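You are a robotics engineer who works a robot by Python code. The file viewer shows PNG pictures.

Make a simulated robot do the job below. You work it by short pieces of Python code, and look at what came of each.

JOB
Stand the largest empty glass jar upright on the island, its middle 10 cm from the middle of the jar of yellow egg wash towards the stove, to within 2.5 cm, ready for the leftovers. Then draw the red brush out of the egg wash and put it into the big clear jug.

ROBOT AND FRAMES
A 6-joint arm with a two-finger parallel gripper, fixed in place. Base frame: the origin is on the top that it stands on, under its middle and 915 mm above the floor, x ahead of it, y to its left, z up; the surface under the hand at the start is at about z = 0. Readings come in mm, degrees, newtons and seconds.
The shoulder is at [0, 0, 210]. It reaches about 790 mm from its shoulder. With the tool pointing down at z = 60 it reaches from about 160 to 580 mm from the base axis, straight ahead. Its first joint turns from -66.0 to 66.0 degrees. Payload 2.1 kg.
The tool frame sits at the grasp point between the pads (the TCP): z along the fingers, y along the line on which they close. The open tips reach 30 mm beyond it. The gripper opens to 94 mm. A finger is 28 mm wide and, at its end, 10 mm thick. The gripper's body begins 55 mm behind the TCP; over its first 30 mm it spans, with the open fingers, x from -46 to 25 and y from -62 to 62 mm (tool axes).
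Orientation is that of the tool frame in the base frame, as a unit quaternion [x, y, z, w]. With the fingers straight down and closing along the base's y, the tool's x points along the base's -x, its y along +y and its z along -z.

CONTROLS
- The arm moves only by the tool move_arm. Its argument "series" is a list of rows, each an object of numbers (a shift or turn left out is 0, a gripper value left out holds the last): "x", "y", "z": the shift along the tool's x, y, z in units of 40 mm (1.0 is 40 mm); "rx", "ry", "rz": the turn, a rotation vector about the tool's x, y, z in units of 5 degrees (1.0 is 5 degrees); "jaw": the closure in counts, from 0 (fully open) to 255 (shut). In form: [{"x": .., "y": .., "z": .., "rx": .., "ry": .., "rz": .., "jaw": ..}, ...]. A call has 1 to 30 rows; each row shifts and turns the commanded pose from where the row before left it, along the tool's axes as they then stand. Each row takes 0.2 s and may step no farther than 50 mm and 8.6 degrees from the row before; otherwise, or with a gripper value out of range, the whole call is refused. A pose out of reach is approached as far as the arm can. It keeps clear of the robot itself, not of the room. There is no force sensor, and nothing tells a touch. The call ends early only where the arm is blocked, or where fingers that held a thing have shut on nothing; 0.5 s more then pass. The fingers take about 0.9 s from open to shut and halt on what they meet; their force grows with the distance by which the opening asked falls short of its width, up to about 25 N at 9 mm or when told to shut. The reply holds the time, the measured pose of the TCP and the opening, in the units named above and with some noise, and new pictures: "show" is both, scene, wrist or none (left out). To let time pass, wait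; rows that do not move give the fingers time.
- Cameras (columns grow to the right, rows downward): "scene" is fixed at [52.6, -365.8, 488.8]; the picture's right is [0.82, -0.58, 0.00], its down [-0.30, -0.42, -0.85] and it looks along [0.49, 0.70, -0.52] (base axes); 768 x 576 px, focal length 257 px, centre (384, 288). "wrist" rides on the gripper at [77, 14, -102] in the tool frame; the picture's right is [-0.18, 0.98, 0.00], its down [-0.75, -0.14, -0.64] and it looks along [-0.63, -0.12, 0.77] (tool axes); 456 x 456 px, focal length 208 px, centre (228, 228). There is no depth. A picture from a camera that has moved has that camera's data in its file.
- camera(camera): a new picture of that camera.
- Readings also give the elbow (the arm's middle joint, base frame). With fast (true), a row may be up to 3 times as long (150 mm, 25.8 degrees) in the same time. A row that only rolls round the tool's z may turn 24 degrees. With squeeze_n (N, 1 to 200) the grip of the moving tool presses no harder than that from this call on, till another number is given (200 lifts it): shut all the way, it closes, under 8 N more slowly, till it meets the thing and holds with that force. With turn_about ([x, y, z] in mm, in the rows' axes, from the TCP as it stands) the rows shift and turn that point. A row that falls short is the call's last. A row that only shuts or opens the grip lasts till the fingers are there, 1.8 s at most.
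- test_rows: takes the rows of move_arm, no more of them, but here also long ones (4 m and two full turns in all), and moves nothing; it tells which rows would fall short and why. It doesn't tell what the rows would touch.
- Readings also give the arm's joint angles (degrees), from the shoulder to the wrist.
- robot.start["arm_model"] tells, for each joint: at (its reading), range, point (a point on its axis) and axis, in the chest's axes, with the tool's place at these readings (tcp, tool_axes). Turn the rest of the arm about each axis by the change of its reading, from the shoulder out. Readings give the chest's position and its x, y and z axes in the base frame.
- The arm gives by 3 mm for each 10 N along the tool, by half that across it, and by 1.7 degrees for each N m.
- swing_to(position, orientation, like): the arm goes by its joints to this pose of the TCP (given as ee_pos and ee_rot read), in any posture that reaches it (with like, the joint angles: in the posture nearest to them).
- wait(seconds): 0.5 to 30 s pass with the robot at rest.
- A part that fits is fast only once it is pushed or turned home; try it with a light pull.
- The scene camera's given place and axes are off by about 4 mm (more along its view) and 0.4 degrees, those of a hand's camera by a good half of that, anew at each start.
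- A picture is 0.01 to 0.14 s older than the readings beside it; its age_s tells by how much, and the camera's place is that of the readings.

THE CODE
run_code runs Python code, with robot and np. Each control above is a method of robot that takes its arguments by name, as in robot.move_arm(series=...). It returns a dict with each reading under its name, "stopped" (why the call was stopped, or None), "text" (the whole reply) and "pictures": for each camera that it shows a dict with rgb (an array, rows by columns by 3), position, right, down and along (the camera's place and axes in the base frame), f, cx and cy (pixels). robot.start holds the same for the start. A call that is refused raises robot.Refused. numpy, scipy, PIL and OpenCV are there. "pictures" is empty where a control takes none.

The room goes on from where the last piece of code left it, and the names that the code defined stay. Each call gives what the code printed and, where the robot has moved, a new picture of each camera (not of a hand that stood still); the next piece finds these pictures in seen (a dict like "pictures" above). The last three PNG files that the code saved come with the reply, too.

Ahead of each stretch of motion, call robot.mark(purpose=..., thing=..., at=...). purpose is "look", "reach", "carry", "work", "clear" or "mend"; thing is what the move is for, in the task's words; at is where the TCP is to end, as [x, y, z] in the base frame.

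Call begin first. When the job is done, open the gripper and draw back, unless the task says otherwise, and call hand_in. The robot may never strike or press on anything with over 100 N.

Request:
begin()

```text
The code runs in /workdir/runs/start0.
time: 0.0
ee_pos: [215.9, -242.4, 368.5]
ee_rot: [0.0, 1.0, -0.001, 0.002]
width: 94.0
joint angles: [48.3, -0.8, 0.0, 65.4, 0.1, 89.9, -48.4]
elbow: [-1.7, 0.4, 460.4]
chest position: [-0.7, -0.2, 210.6]
chest axes: [[1.0, 0.0, 0.0], [0.0, 1.0, 0.0], [0.0, 0.0, 1.0]]
at 0 s; pictures: scene, wrist
```

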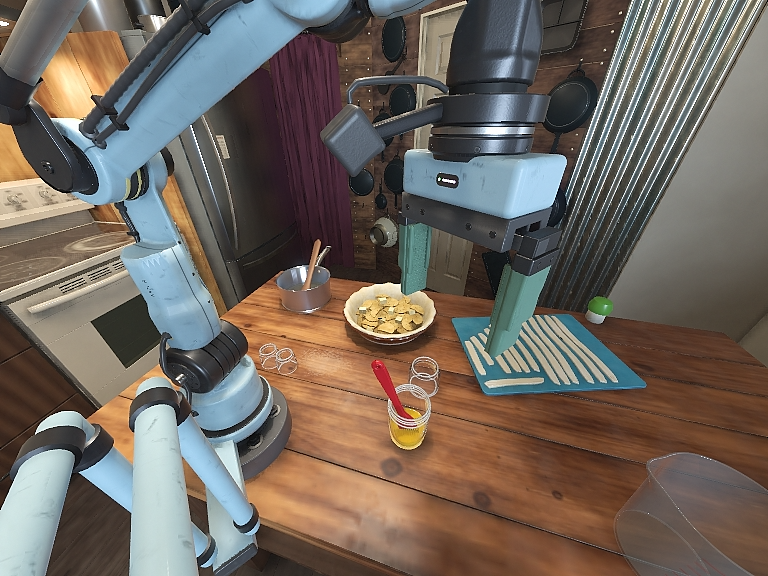

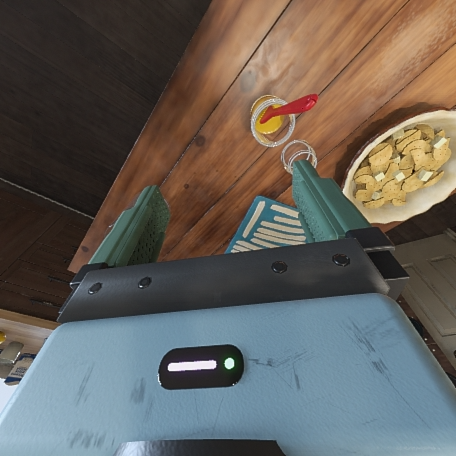

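```python
import numpy as np, cv2
from PIL import Image
s=robot.start
for k,v in s.items():
    if k!='pictures': print(k,v)
for c,p in s['pictures'].items():
    print(c,{k:v for k,v in p.items() if k!='rgb'})
def crop(p,box,sc,name):
    im=Image.fromarray(np.asarray(p['rgb']).astype(np.uint8)).crop(box)
    im=im.resize((int(im.width*sc),int(im.height*sc)),Image.LANCZOS); im.save(name)
S0=s['pictures']['scene'];W0=s['pictures']['wrist']
crop(S0,(0,0,768,576),2,'a.png')
crop(S0,(240,320,460,470),6,'b.png')
crop(W0,(220,70,350,200),8,'c.png')
```

```text
stopped None
text time: 0.0
ee_pos: [215.9, -242.4, 368.5]
ee_rot: [0.0, 1.0, -0.001, 0.002]
width: 94.0
joint angles: [48.3, -0.8, 0.0, 65.4, 0.1, 89.9, -48.4]
elbow: [-1.7, 0.4, 460.4]
chest position: [-0.7, -0.2, 210.6]
chest axes: [[1.0, 0.0, 0.0], [0.0, 1.0, 0.0], [0.0, 0.0, 1.0]]
time 0.0
ee_pos [215.9, -242.4, 368.5]
ee_rot [0.0, 1.0, -0.001, 0.002]
width 94.0
joint angles [48.3, -0.8, 0.0, 65.4, 0.1, 89.9, -48.4]
elbow [-1.7, 0.4, 460.4]
chest position [-0.7, -0.2, 210.6]
chest axes [[1.0, 0.0, 0.0], [0.0, 1.0, 0.0], [0.0, 0.0, 1.0]]
arm_model {'at': [48.33, -0.83, 0.0, 65.4, 0.11, 89.9, -48.36], 'range': [[-64.0, 64.0], [-52.0, 84.0], [0.0, 0.0], [28.0, 167.0], [-164.0, 164.0], [-115.0, 115.0], [-172.0, 172.0]], 'point': [[0.0, 0.0, -110.0], [0.0, 0.0, 0.0], [-0.7, 0.8, 75.0], [-2.4, 2.7, 250.0], [148.7, -167.1, 354.1], [215.2, -241.8, 354.1], [215.4, -241.8, 293.1]], 'axis': [[0.0, 0.0, -1.0], [0.0, 0.0, 0.0], [0.0, 0.0, 0.0], [0.0, 0.0, 0.0], [0.6648, -0.747, 0.0], [0.747, 0.6648, 0.0018], [0.0025, 0.0, -1.0]], 'slides': [False, False, False, False, False, False, False], 'tcp': [215.7, -241.8, 158.1], 'tool_axes': [[-1.0, -0.0005, -0.0025], [-0.0005, 1.0, 0.0], [0.0025, 0.0, -1.0]]}
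scene {'position': array([  52.6, -365.8,  488.8]), 'right': array([ 0.8161, -0.5779,  0.    ]), 'down': array([-0.3009, -0.425 , -0.8537]), 'along': array([ 0.4934,  0.6967, -0.5207]), 'f': 257.4, 'cx': 384.0, 'cy': 288.0, 'age_s': 0.039}
wrist {'position': array([ 138.6, -227.6,  467. ]), 'right': array([0.1818, 0.9833, 0.0025]), 'down': array([ 0.7526, -0.1407,  0.6434]), 'along': array([ 0.633 , -0.1151, -0.7656]), 'f': 207.6, 'cx': 228.0, 'cy': 228.0, 'age_s': 0.035}
at 0 s; pictures: a.png, b.png, c.png
```

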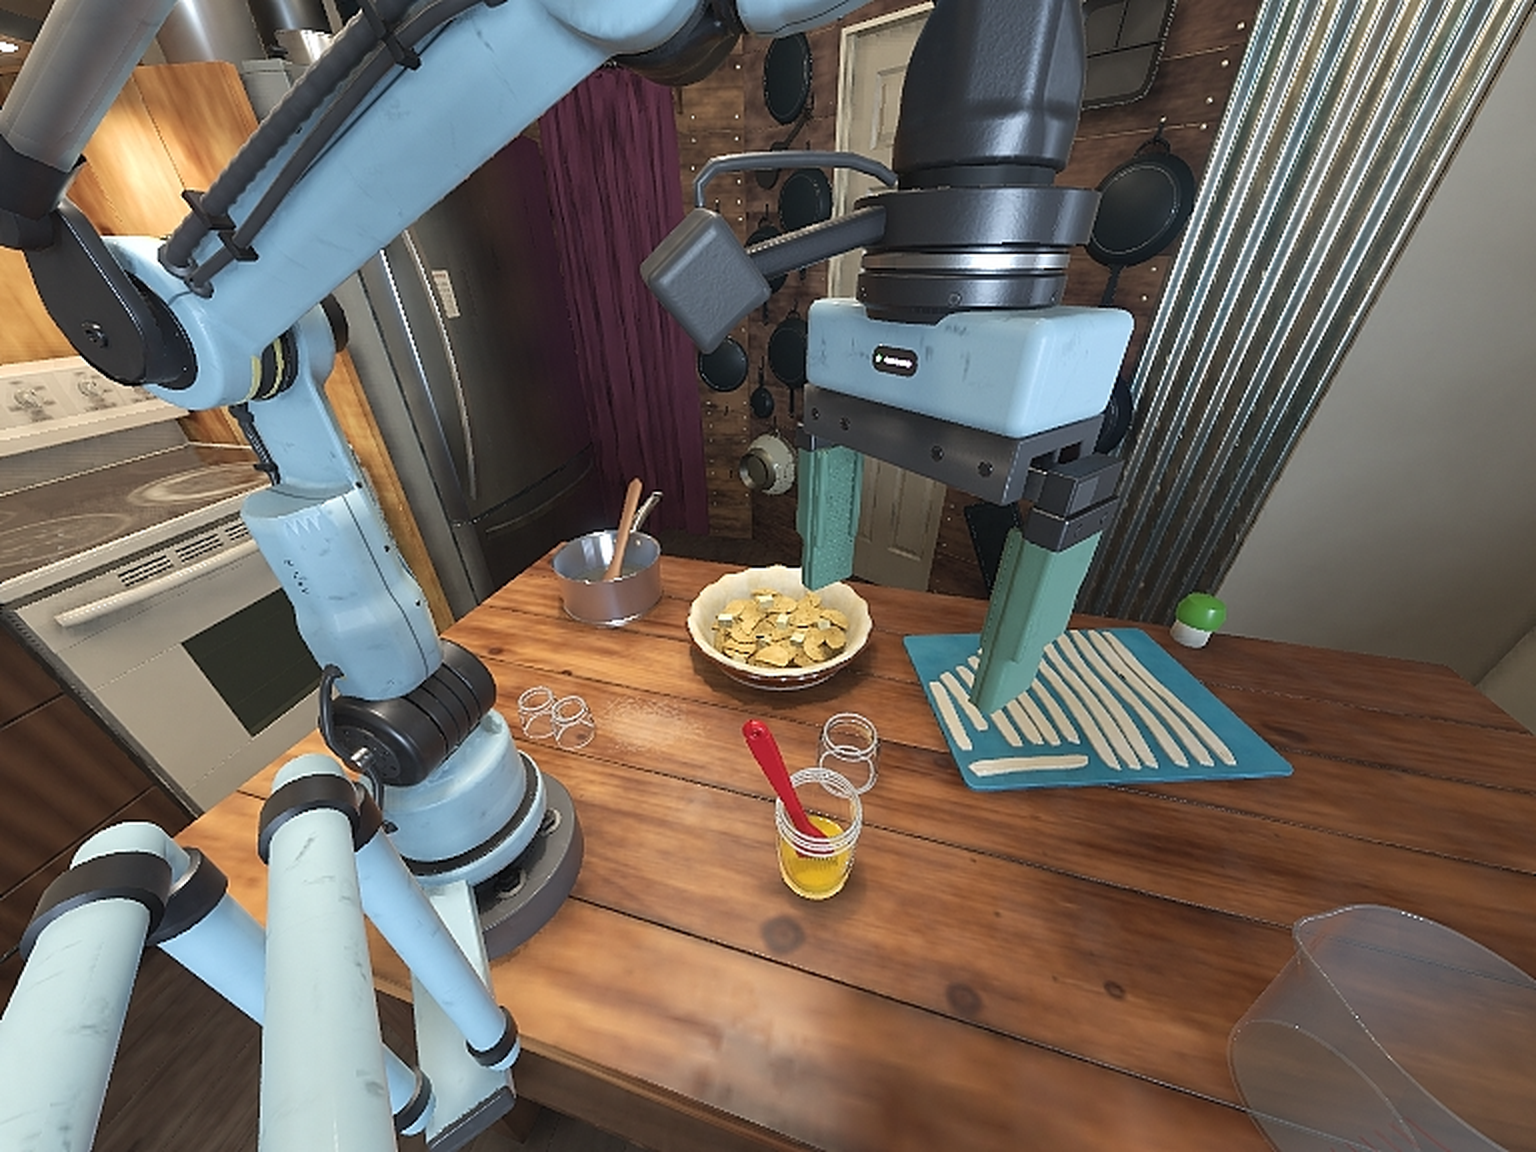

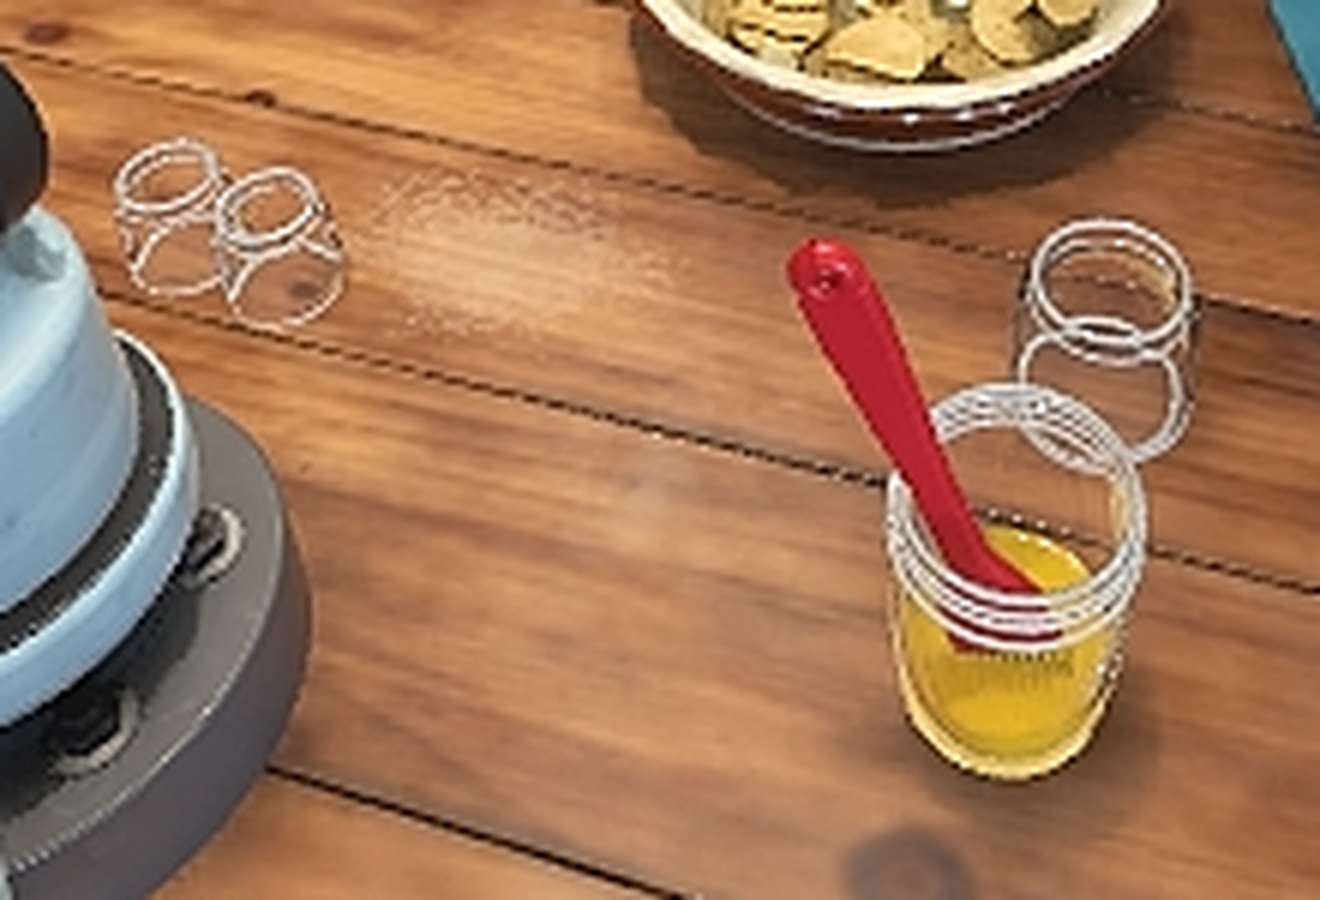

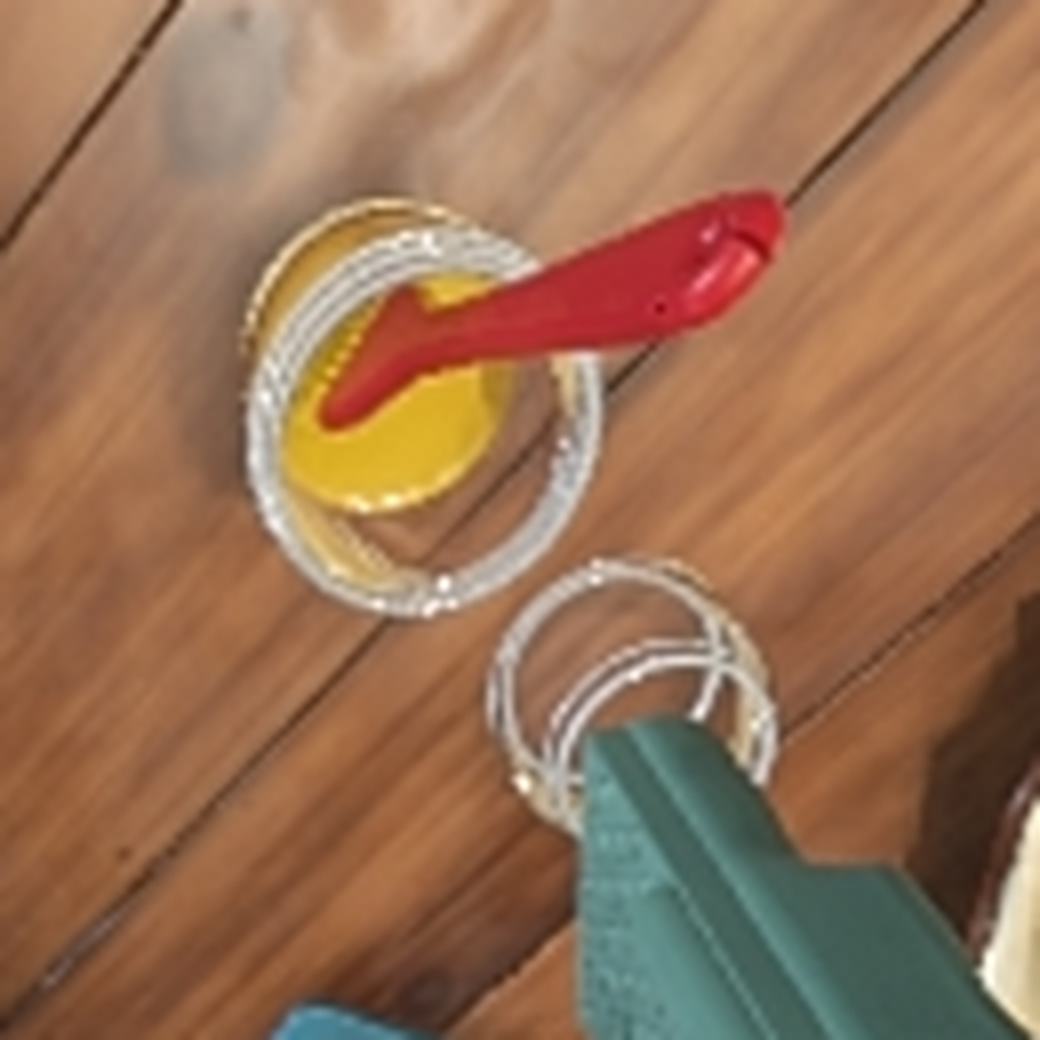

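```python
def ray(p,u,v):
    d=p['along']+p['right']*(u-p['cx'])/p['f']+p['down']*(v-p['cy'])/p['f']
    return np.array(p['position'],float),d/np.linalg.norm(d)
def onz(p,u,v,z=0):
    o,d=ray(p,u,v); return o+d*(z-o[2])/d[2]
def proj(p,X):
    X=np.asarray(X,float)-p['position']
    z=X@p['along']
    return np.stack([p['cx']+p['f']*(X@p['right'])/z,p['cy']+p['f']*(X@p['down'])/z],-1)
def tri(*obs):
    A=np.zeros((3,3));b=np.zeros(3)
    for p,u,v in obs:
        o,d=ray(p,u,v);M=np.eye(3)-np.outer(d,d);A+=M;b+=M@o
    X=np.linalg.solve(A,b)
    return X.round(1),[ (proj(p,X)-[u,v]).round(1) for p,u,v in obs]
np.set_printoptions(suppress=True,precision=2)
sb=lambda x,y:(S0,240+x/6,320+y/6)
wc=lambda x,y:(W0,220+x/8,70+y/8)
print('egg rim',tri(sb(1018,490),wc(430,435)))
print('brush end',tri(sb(820,255),wc(765,225)))
print('jar rim',tri(sb(1110,280),wc(662,780)))
print('jar bottom',tri(sb(1100,395),wc(608,680)))
print('egg bottom',onz(*sb(1005,690)),onz(*wc(370,330)))
print('small',onz(*sb(180,255)),onz(*sb(287,285)))
for n,(u,v) in dict(e1=(260,517),e2=(410,576),l1=(90,415),l2=(280,272),l3=(222,317),f1=(724,332),f2=(768,375),pl1=(288,448),pl2=(620,553),jugb=(660,555),bd=(487,395),bd2=(452,318),bd3=(647,386),pie=(390,335)).items(): print(n,onz(S0,u,v))
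for n,(u,v) in dict(s1=(0,300),s2=(130,247),s3=(95,222),s4=(0,250)).items(): print(n,onz(S0,u,v))
crop(S0,(0,150,260,450),5,'a.png')
crop(S0,(580,420,768,576),6,'b.png')
crop(W0,(0,0,456,456),3,'c.png')
```

```text
egg rim (array([ 239.9, -171.3,  104.1]), [array([-1.3,  0.2]), array([-0.7,  1.4])])
brush end (array([ 196.4, -139.1,  195.9]), [array([-1.9,  0. ]), array([-1.7,  2.7])])
jar rim (array([ 339.3, -110.1,   67.6]), [array([ 0.2, -0. ]), array([ 0. , -0.1])])
jar bottom (array([ 340.5, -108.3,    2.9]), [array([-0.7,  0.1]), array([-0.4,  0.7])])
egg bottom [ 244.61 -171.29    0.  ] [ 239.4  -167.43    0.  ]
small [ 81.16 162.37   0.  ] [112.15 121.11   0.  ]
e1 [ -11.33 -137.86    0.  ]
e2 [ 131.81 -311.88    0.  ]
l1 [-252.13  229.47    0.  ]
l2 [243.22 634.11   0.  ]
l3 [  9.71 436.5    0.  ]
f1 [1167.09 -467.94    0.  ]
f2 [1024.58 -552.49    0.  ]
pl1 [ 53.52 -64.51   0.  ]
pl2 [ 378.05 -460.34    0.  ]
jugb [ 419.78 -492.26    0.  ]
bd [ 440.53 -204.59    0.  ]
bd2 [583.75  23.93   0.  ]
bd3 [ 753.49 -397.93    0.  ]
pie [383.11  71.74   0.  ]
s1 [-591.1   976.35    0.  ]
s2 [-282.81 1329.94   -0.  ]
s3 [-507.35 1989.94    0.  ]
s4 [-789.18 1642.54    0.  ]
at 0 s; pictures: a.png, b.png, c.png
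```

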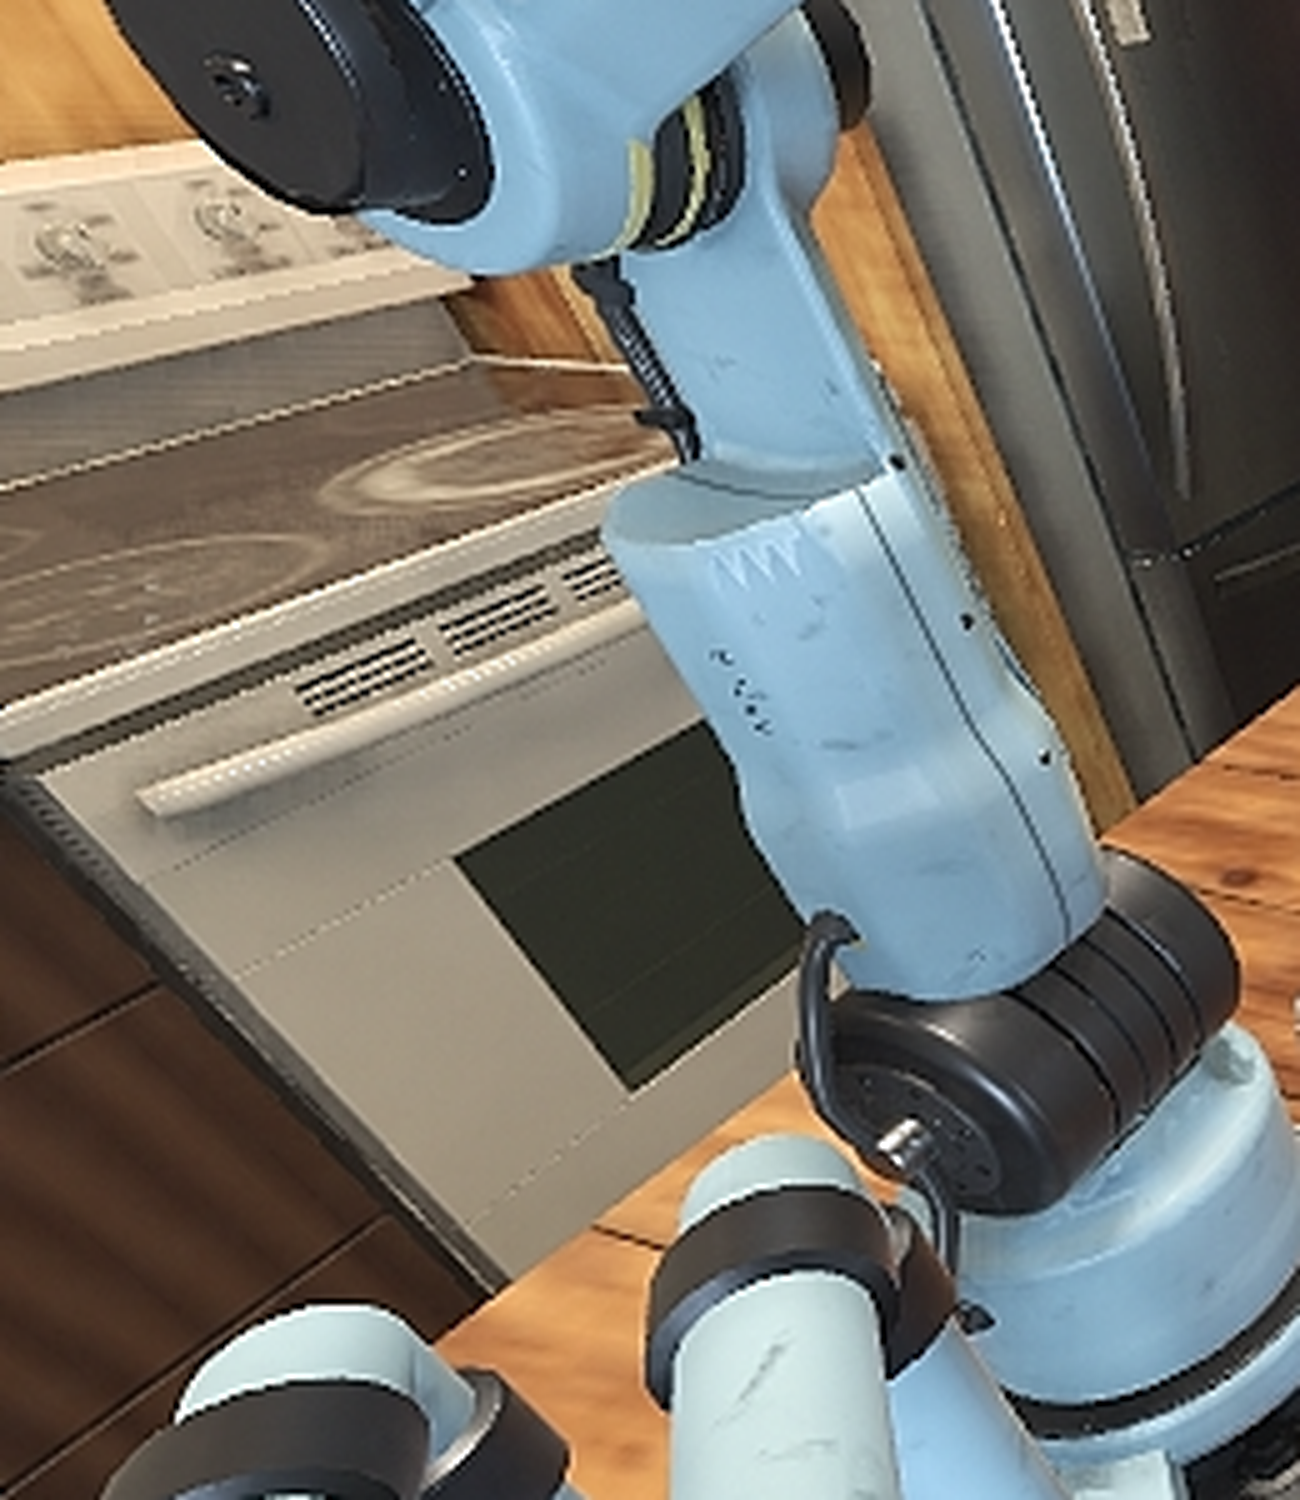

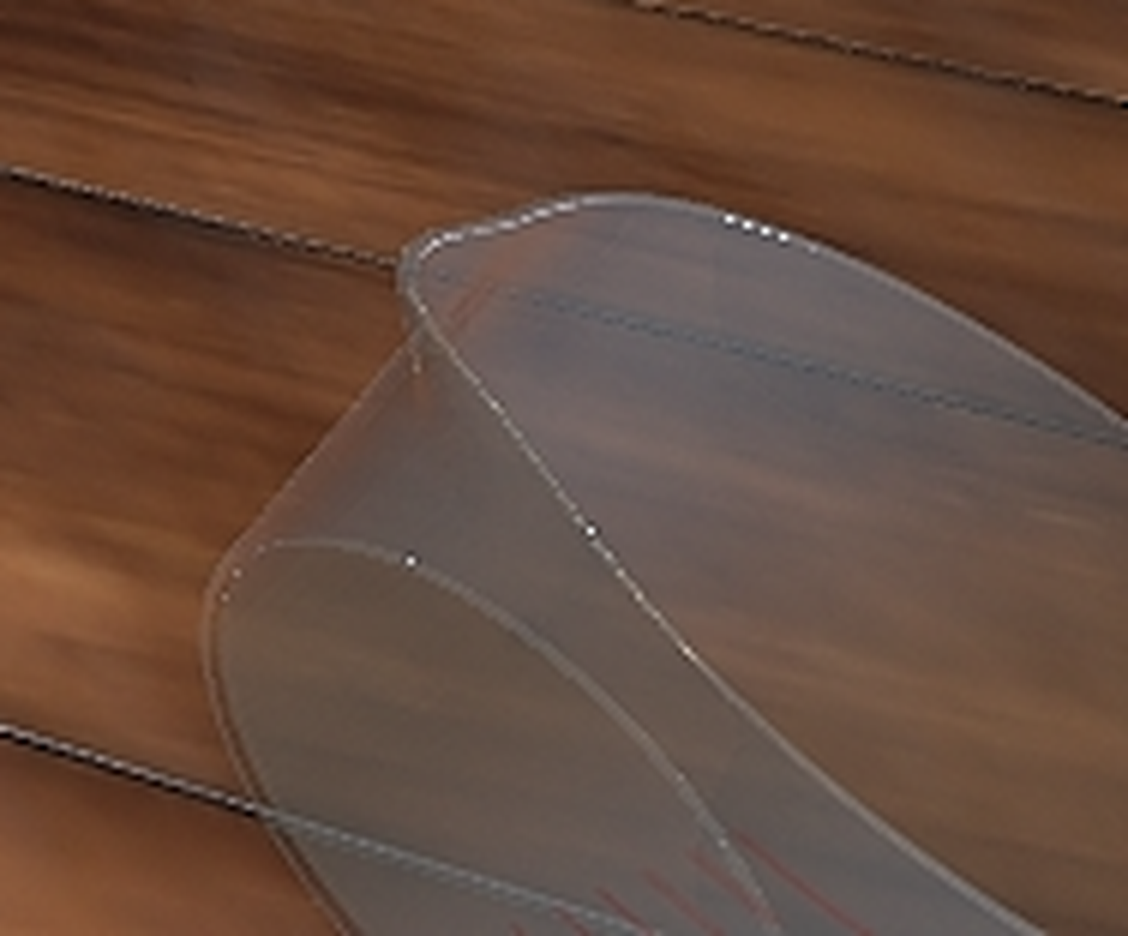

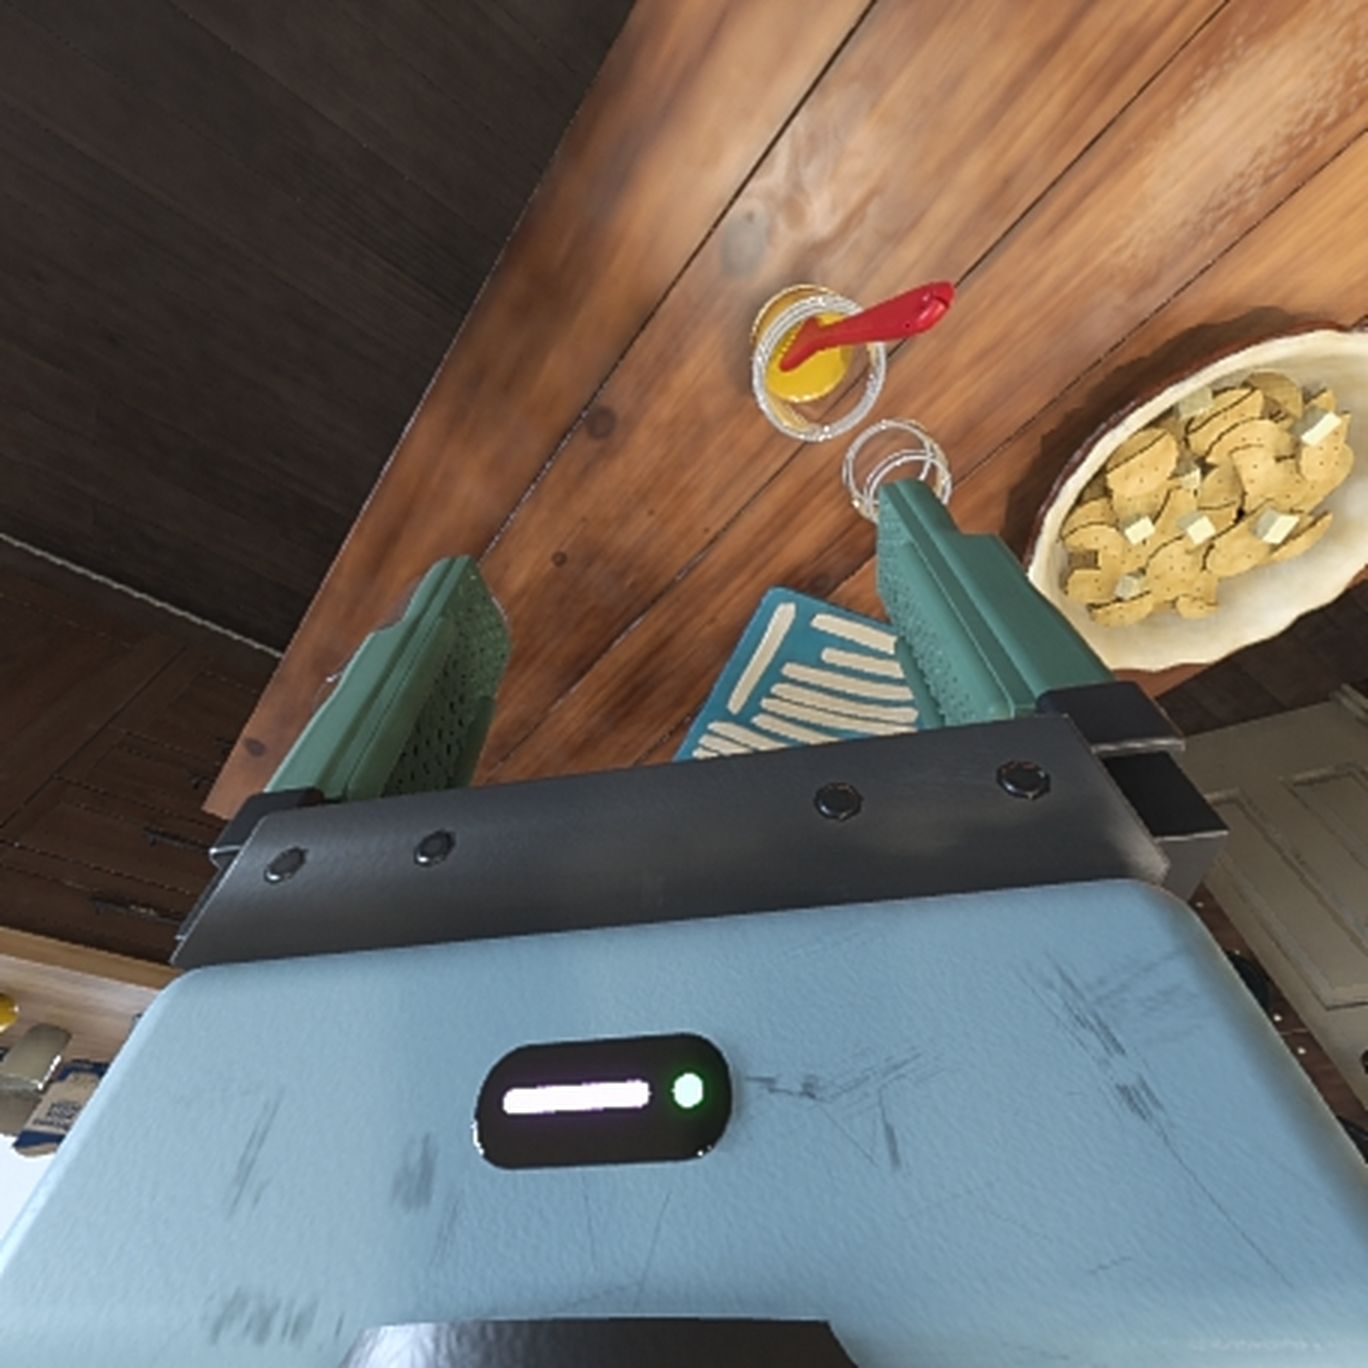

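```python
from scipy.optimize import least_squares
def avg(cam,n=6):
    ps=[robot.camera(camera=cam)['pictures'][cam] for i in range(n)]
    p=dict(ps[-1]);p['rgb']=np.mean([q['rgb'] for q in ps],0)
    for k in('position','right','down','along'):p[k]=np.mean([q[k] for q in ps],0)
    return p
SA=avg('scene');WA=avg('wrist')
print({k:v for k,v in WA.items() if k!='rgb'})
def top(p,x0,x1,y0,y1,z,sc,name,grid=100):
    xs=np.arange(x0,x1,1/sc);ys=np.arange(y1,y0,-1/sc)
    X,Y=np.meshgrid(xs,ys);P=np.stack([X,Y,0*X+z],-1);uv=proj(p,P).astype(np.float32)-.5
    im=cv2.remap(np.asarray(p['rgb']).astype(np.uint8),uv[...,0],uv[...,1],cv2.INTER_CUBIC)
    im[((P-p['position'])@p['along'])<1]=0
    for x in range(int(np.ceil(x0/grid))*grid,x1,grid):
        for y in range(int(np.ceil(y0/grid))*grid,y1,grid):
            c=(int((x-x0)*sc),int((y1-y)*sc));cv2.circle(im,c,2,(0,255,0),-1);cv2.putText(im,f'{x},{y}',c,0,.35,(0,255,255))
    Image.fromarray(im).save(name)
top(SA,-1100,1300,-800,2200,0,.45,'a.png',200)
top(SA,-100,700,-650,350,0,1.3,'b.png')
crop(SA,(360,345,450,455),11,'c.png')
def circ(pts):
    pts=np.array(pts)[:,:2]
    r=least_squares(lambda c:np.linalg.norm(pts-c[:2],axis=1)-c[2],[*pts.mean(0),40]);return r.x,np.abs(r.fun).max()
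jb=lambda x,y:(S0,580+x/6,420+y/6)
print('jug bottom',circ([onz(*jb(*q),3) for q in [(215,650),(235,580),(300,541),(410,561),(550,650),(680,778),(770,920),(275,820),(350,930)]]))
for z in (120,140,160,180,200):
    print(z,circ([onz(*jb(*q),z) for q in [(730,218),(850,262),(1000,342),(1120,425),(690,655),(800,757),(900,835),(1030,928)]]),onz(*jb(405,265),z))
```

```text
{'position': array([ 138.6, -227.6,  467. ]), 'right': array([0.18, 0.98, 0.  ]), 'down': array([ 0.75, -0.14,  0.64]), 'along': array([ 0.63, -0.12, -0.77]), 'f': 207.6, 'cx': 228.0, 'cy': 228.0, 'age_s': 0.035}
jug bottom (array([ 418.37, -492.91,   48.69]), np.float64(0.7774072284735993))
120 (array([ 446.07, -501.68,   63.32]), np.float64(0.5558429342021114)) [ 427.38 -427.8   120.  ]
140 (array([ 424.73, -494.31,   59.89]), np.float64(0.5256996081660432)) [ 407.06 -424.44  140.  ]
160 (array([ 403.4 , -486.94,   56.46]), np.float64(0.49555628200101154)) [ 386.73 -421.08  160.  ]
180 (array([ 382.06, -479.57,   53.02]), np.float64(0.4654129558466664)) [ 366.41 -417.72  180.  ]
200 (array([ 360.72, -472.2 ,   49.59]), np.float64(0.4352696297416898)) [ 346.08 -414.35  200.  ]
at 0 s; pictures: a.png, b.png, c.png
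```

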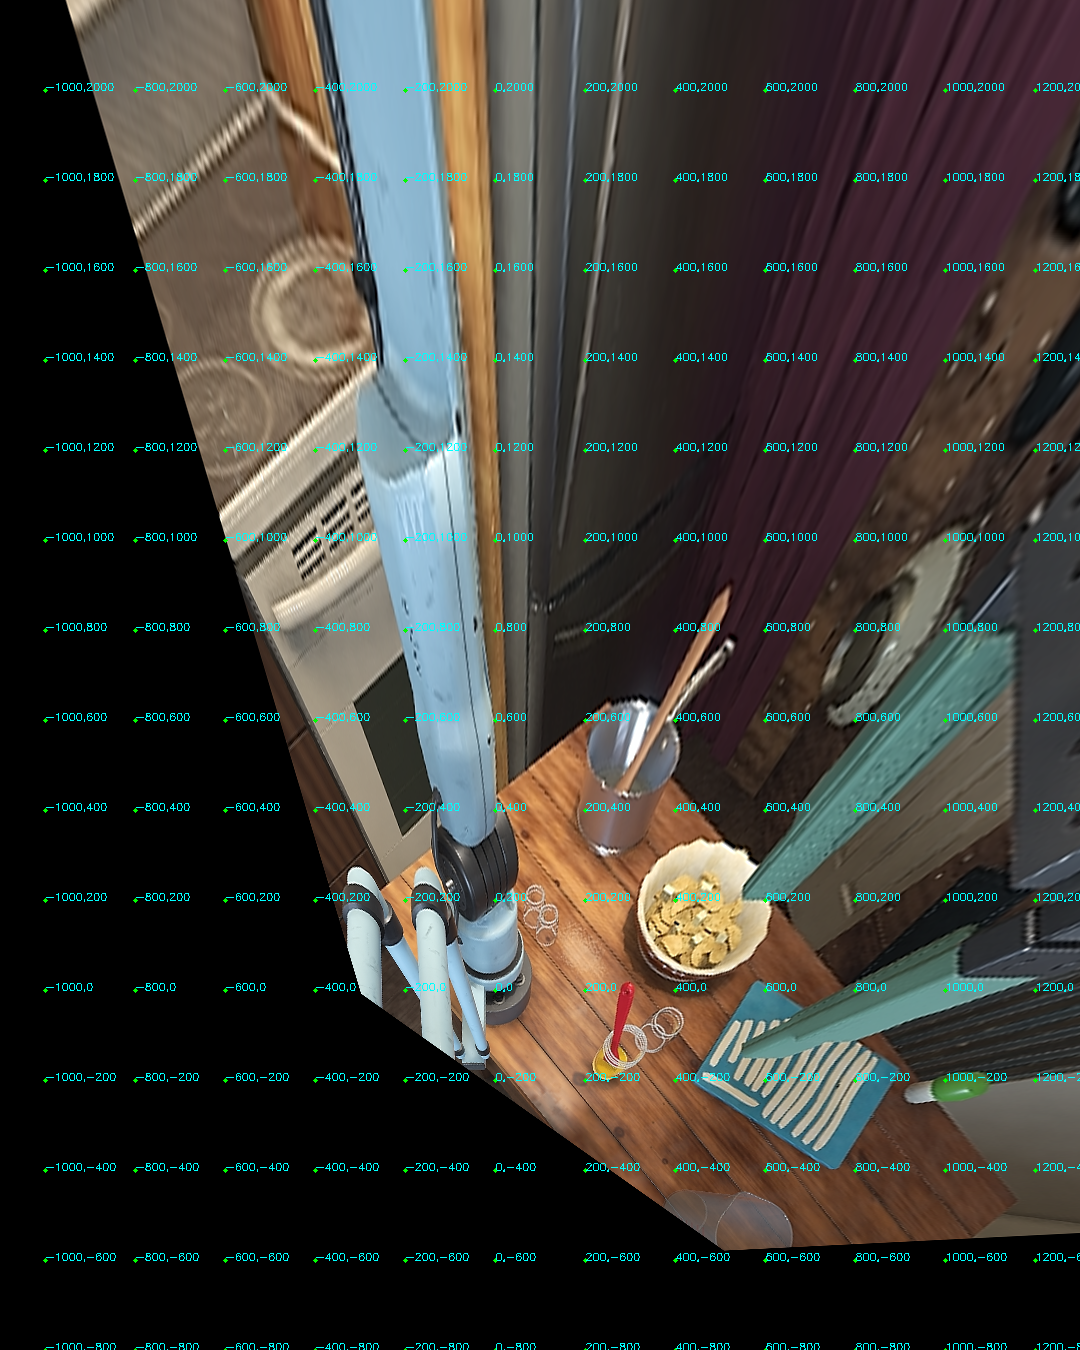

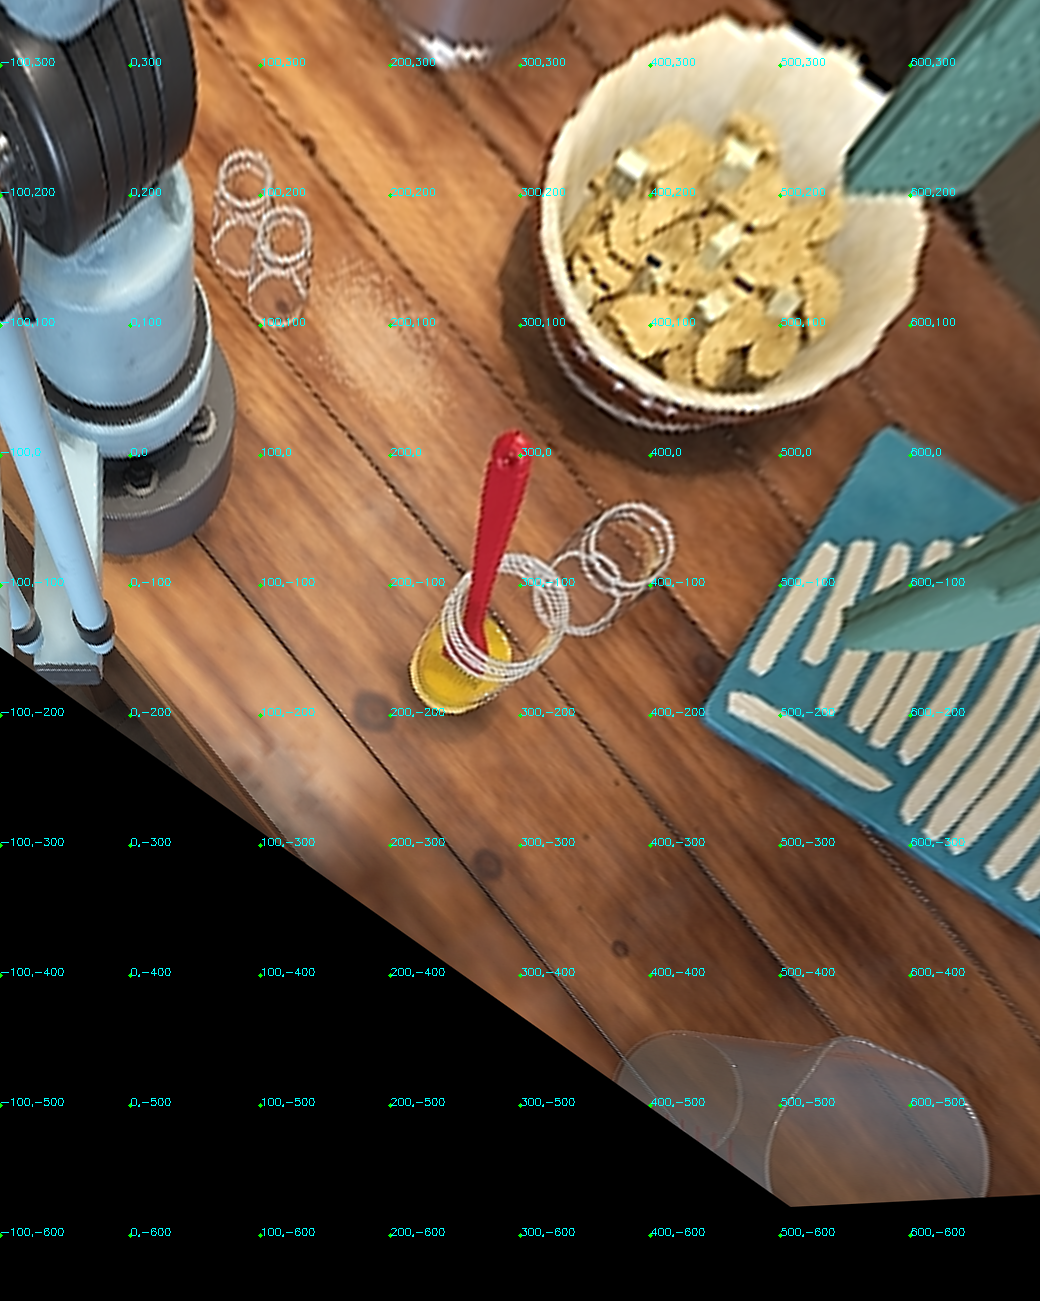

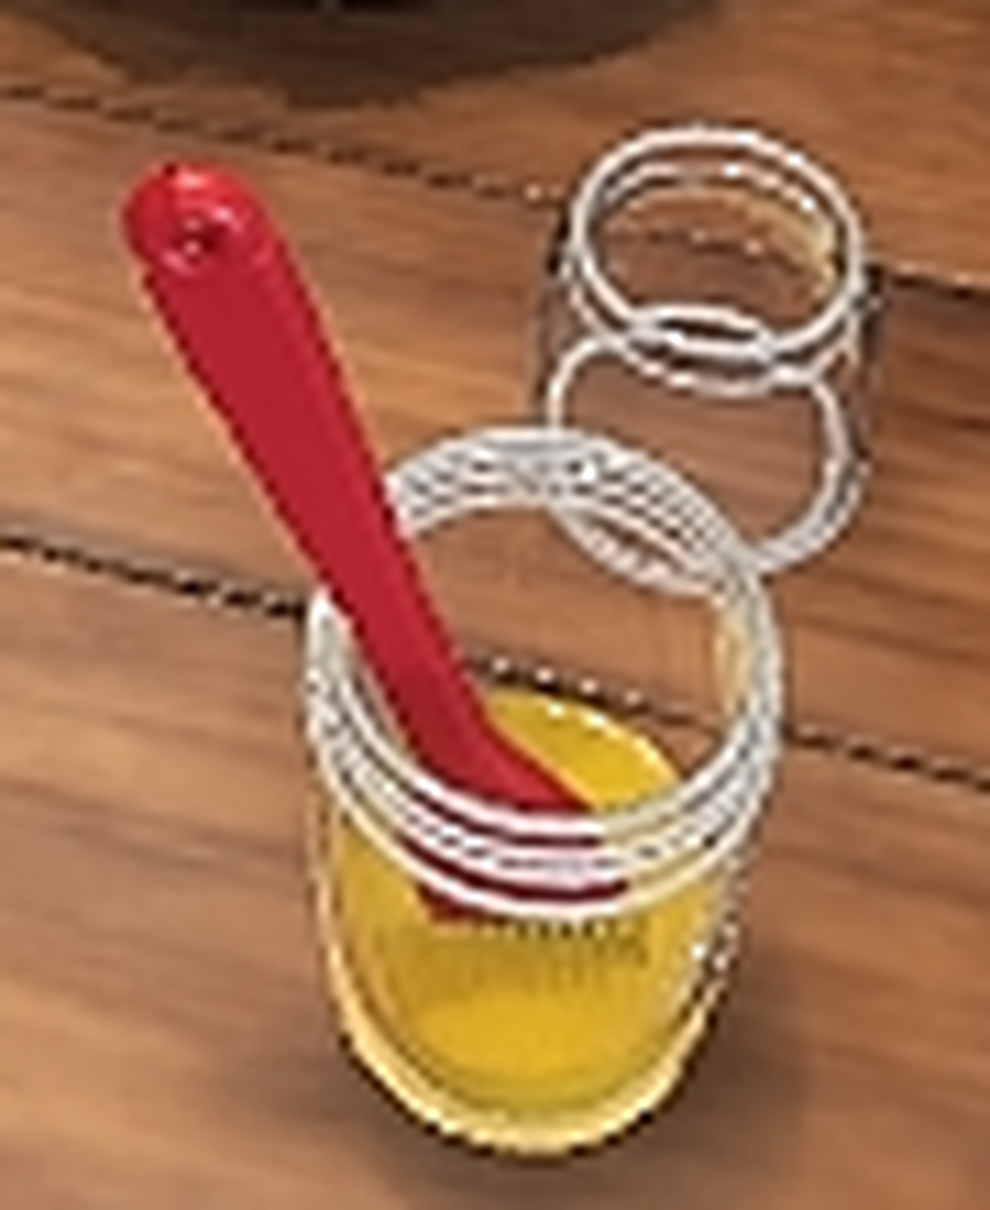

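```python
from scipy.spatial.transform import Rotation as Ro, Slerp
from scipy.interpolate import CubicSpline, PchipInterpolator
sc=lambda x,y:(SA,360+x/11,345+y/11)
def fit3(obs,x0):
    f=lambda c:[np.linalg.norm(onz(*o,c[2])[:2]-c[:2])-c[3] for o in obs]
    r=least_squares(f,x0);return r.x,np.round(r.fun,1)
print('jar rim',fit3([sc(*q) for q in [(578,240),(620,165),(700,135),(790,165),(855,260),(820,335),(740,358),(630,325)]]+[wc(*q) for q in [(560,760),(590,705),(640,670),(700,657),(750,690),(768,750)]],[340,-110,68,30]))
print('jar bot',fit3([sc(*q) for q in [(553,410),(590,345),(690,315),(820,400),(840,460),(800,545),(680,580),(580,520)]]+[wc(*q) for q in [(505,690),(535,612),(610,568),(680,590),(718,650),(705,710),(530,770)]],[340,-110,3,30]))
print('egg rim',fit3([sc(*q) for q in [(322,620),(420,460),(530,432),(650,470),(750,580),(765,670),(700,790),(570,828),(440,790),(350,700)]]+[wc(*q) for q in [(270,460),(310,355),(400,280),(480,262),(595,400),(560,515),(440,603),(370,603),(295,545)]],[240,-170,104,40]))
def Rht(h,t):
    # tool x heads to bearing h; the body leans by t towards that bearing
    h=np.radians(h);t=np.radians(t);e=np.array([np.cos(h),np.sin(h),0]);u=np.array([0,0,1.])
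    z=-(u*np.cos(t)+e*np.sin(t));x=e*np.cos(t)-u*np.sin(t)
    return Ro.from_matrix(np.c_[x,np.cross(z,x),z])
cmd=[np.array(s['ee_pos'],float),Ro.from_quat(s['ee_rot'])]
def plan(wps,v=30,w=6.5,jaw=None,start=None):
    st=start or cmd
    P=np.array([st[0]]+[np.array(q[0],float) for q in wps]);Rs=Ro.concatenate([st[1]]+[q[1] for q in wps])
    d=[max(np.linalg.norm(P[i+1]-P[i])/v,np.degrees((Rs[i].inv()*Rs[i+1]).magnitude())/w,1e-3) for i in range(len(P)-1)]
    T=np.r_[0,np.cumsum(d)];n=max(int(np.ceil(T[-1]+1.4)),2)
    wt=np.ones(n)
    if n>=5: wt[[0,-1]]=.45;wt[[1,-2]]=.85
    elif n>=3: wt[[0,-1]]=.6
    ts=np.minimum(np.cumsum(wt)/wt.sum()*T[-1],T[-1])
    sp=PchipInterpolator(T,P);sl=Slerp(T,Rs)
    return torows([(sp(t),sl(t)) for t in ts],jaw,st)
def torows(poses,jaw=None,st=None):
    p,R=st or cmd;rows=[]
    for q,Q in poses:
        dx=R.inv().apply(q-p)/40;dr=np.degrees((R.inv()*Q).as_rotvec())/5
        r=dict(zip(('x','y','z','rx','ry','rz'),map(float,[*dx,*dr])))
        if jaw is not None:r['jaw']=jaw
        rows.append(r);p,R=q,Q
    return rows,poses
def run(pl,**k):
    global cmd,last
    rows,poses=pl
    last=robot.move_arm(series=rows,**k);cmd=[poses[-1][0],poses[-1][1]]
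    print(last['text']);print('err',np.array(last['ee_pos'])-cmd[0],np.degrees((cmd[1].inv()*Ro.from_quat(last['ee_rot'])).as_rotvec()),last['stopped'])
    return last
Rg=Rht(75,20);G=np.array([340,-109,42.])
pre=G-Rg.apply([0,0,95])
pl=plan([([305,-125,290],Rht(115,12)),(pre,Rg)],v=32,w=7.5)
print(pre,len(pl[0]));print(robot.test_rows(series=pl[0])['text'])
print(robot.test_rows(series=torows([(pre,Rg),(G,Rg),(np.array([265,-50,70]),Rht(88,20)),(np.array([191,-83,42]),Rht(100,20)),(np.array([185,-50,140]),Rht(100,20))])[0])['text'])
```

```text
jar rim (array([ 336.25, -111.7 ,   69.31,   26.61]), array([-1.5, -1.7,  1. ,  0.1,  0.1,  0.5, -0.3, -0.9, -1.2,  0.1,  1. ,
        2.3,  0.5, -0. ]))
jar bot (array([ 338.71, -109.31,    7.81,   30.26]), array([-2.7, -0.5,  2.1,  0.1,  0.1, -0.1,  1.4, -0.9, -2.2,  1. ,  2.3,
       -0.2,  0.3, -0.1, -0.7]))
egg rim (array([ 241.64, -170.48,  103.37,   32.59]), array([-0. ,  0.1,  1.2,  0.8,  1.5,  1.9,  2.1,  0.7, -0.7, -0.9, -0.4,
       -1.2, -0.3,  1.5,  0.6, -1.4, -2.2, -1.8, -1.5]))
[348.41 -77.62 131.27] 16
every row is in reach
every row is in reach
at 0 s; pictures: scene, wrist
```

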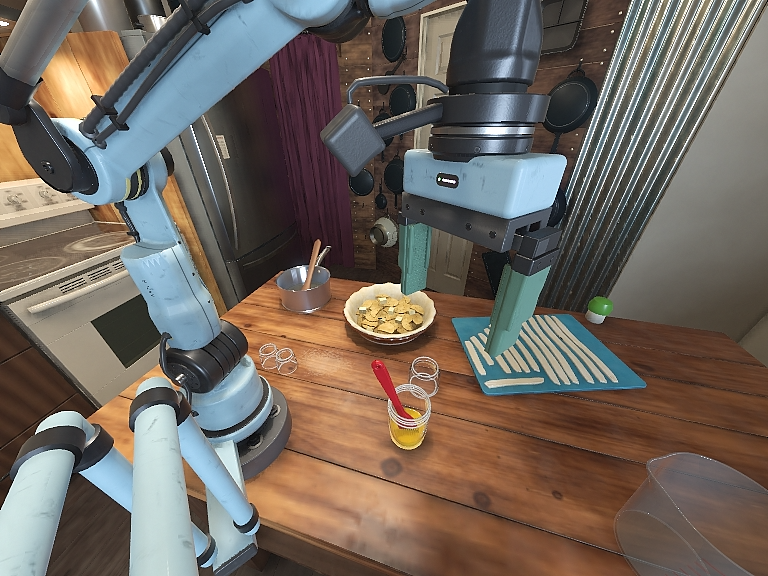

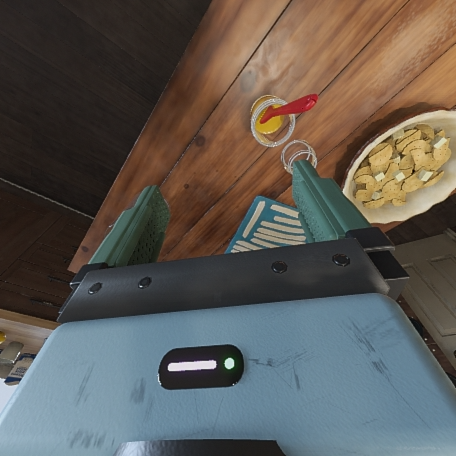

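```python
G=np.array([339,-110,42.]);pre=G-Rg.apply([0,0,95])
robot.mark(purpose="reach",thing="largest empty glass jar",at=G.tolist())
r=run(plan([([305,-135,280],Rht(118,12)),(pre,Rg)],v=32,w=7.5))
```

```text
time: 3.8
ee_pos: [346.5, -77.6, 129.7]
ee_rot: [0.781, 0.6, -0.138, 0.103]
width: 94.0
joint angles: [1.9, 13.2, 0.0, 124.0, -19.4, 94.7, 102.1]
elbow: [58.4, -3.3, 449.9]
joints allow a turn about the tool's z of: [70.0, -270.0]
chest position: [-0.7, -0.2, 210.6]
chest axes: [[1.0, 0.0, 0.0], [0.0, 1.0, 0.0], [0.0, 0.0, 1.0]]
err [-0.91  1.02 -1.57] [ 0.25  0.17 -0.11] None
at 4 s; pictures: scene, wrist
```

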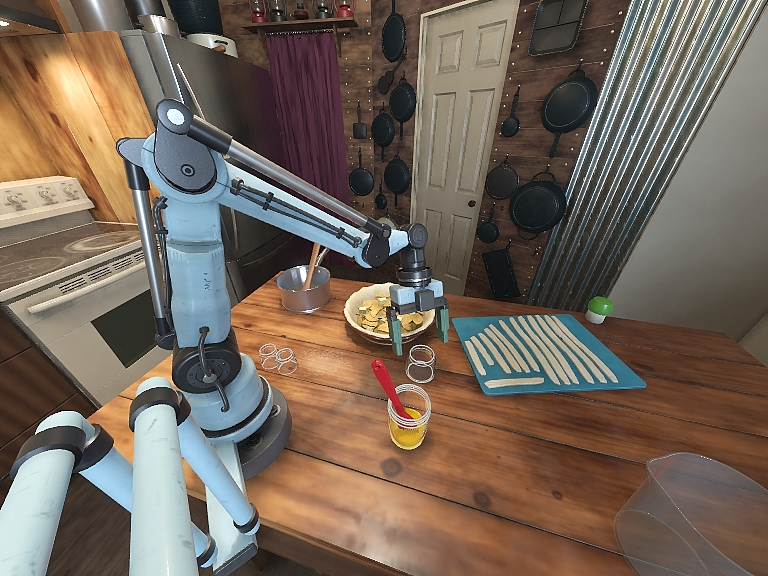

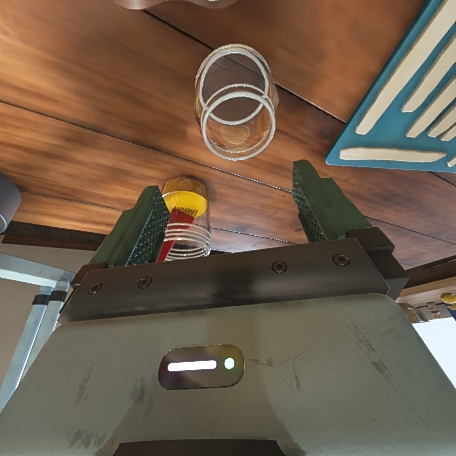

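```python
S1=avg('scene');W1=avg('wrist')
crop(S1,(360,325,450,455),9,'a.png')
crop(W1,(170,25,305,175),7,'b.png')
crop(W1,(140,165,230,275),10,'c.png')
print(np.array([q[0] for q in plan([([305,-135,280],Rht(118,12)),(pre,Rg)],v=32,w=7.5,start=[np.array(s['ee_pos'],float),Ro.from_quat(s['ee_rot'])])[1]]))
```

```text
[[ 221.37 -236.03  367.47]
 [ 231.47 -224.22  364.01]
 [ 242.95 -210.71  357.63]
 [ 253.99 -197.62  349.07]
 [ 264.59 -184.94  338.65]
 [ 274.73 -172.68  326.68]
 [ 284.4  -160.83  313.5 ]
 [ 293.6  -149.42  299.41]
 [ 302.32 -138.42  284.75]
 [ 310.57 -127.85  268.81]
 [ 318.44 -117.68  248.89]
 [ 325.89 -107.91  225.43]
 [ 332.93  -98.55  199.1 ]
 [ 339.52  -89.61  170.57]
 [ 344.77  -82.34  145.08]
 [ 347.41  -78.62  131.27]]
at 4 s; pictures: a.png, b.png, c.png
```

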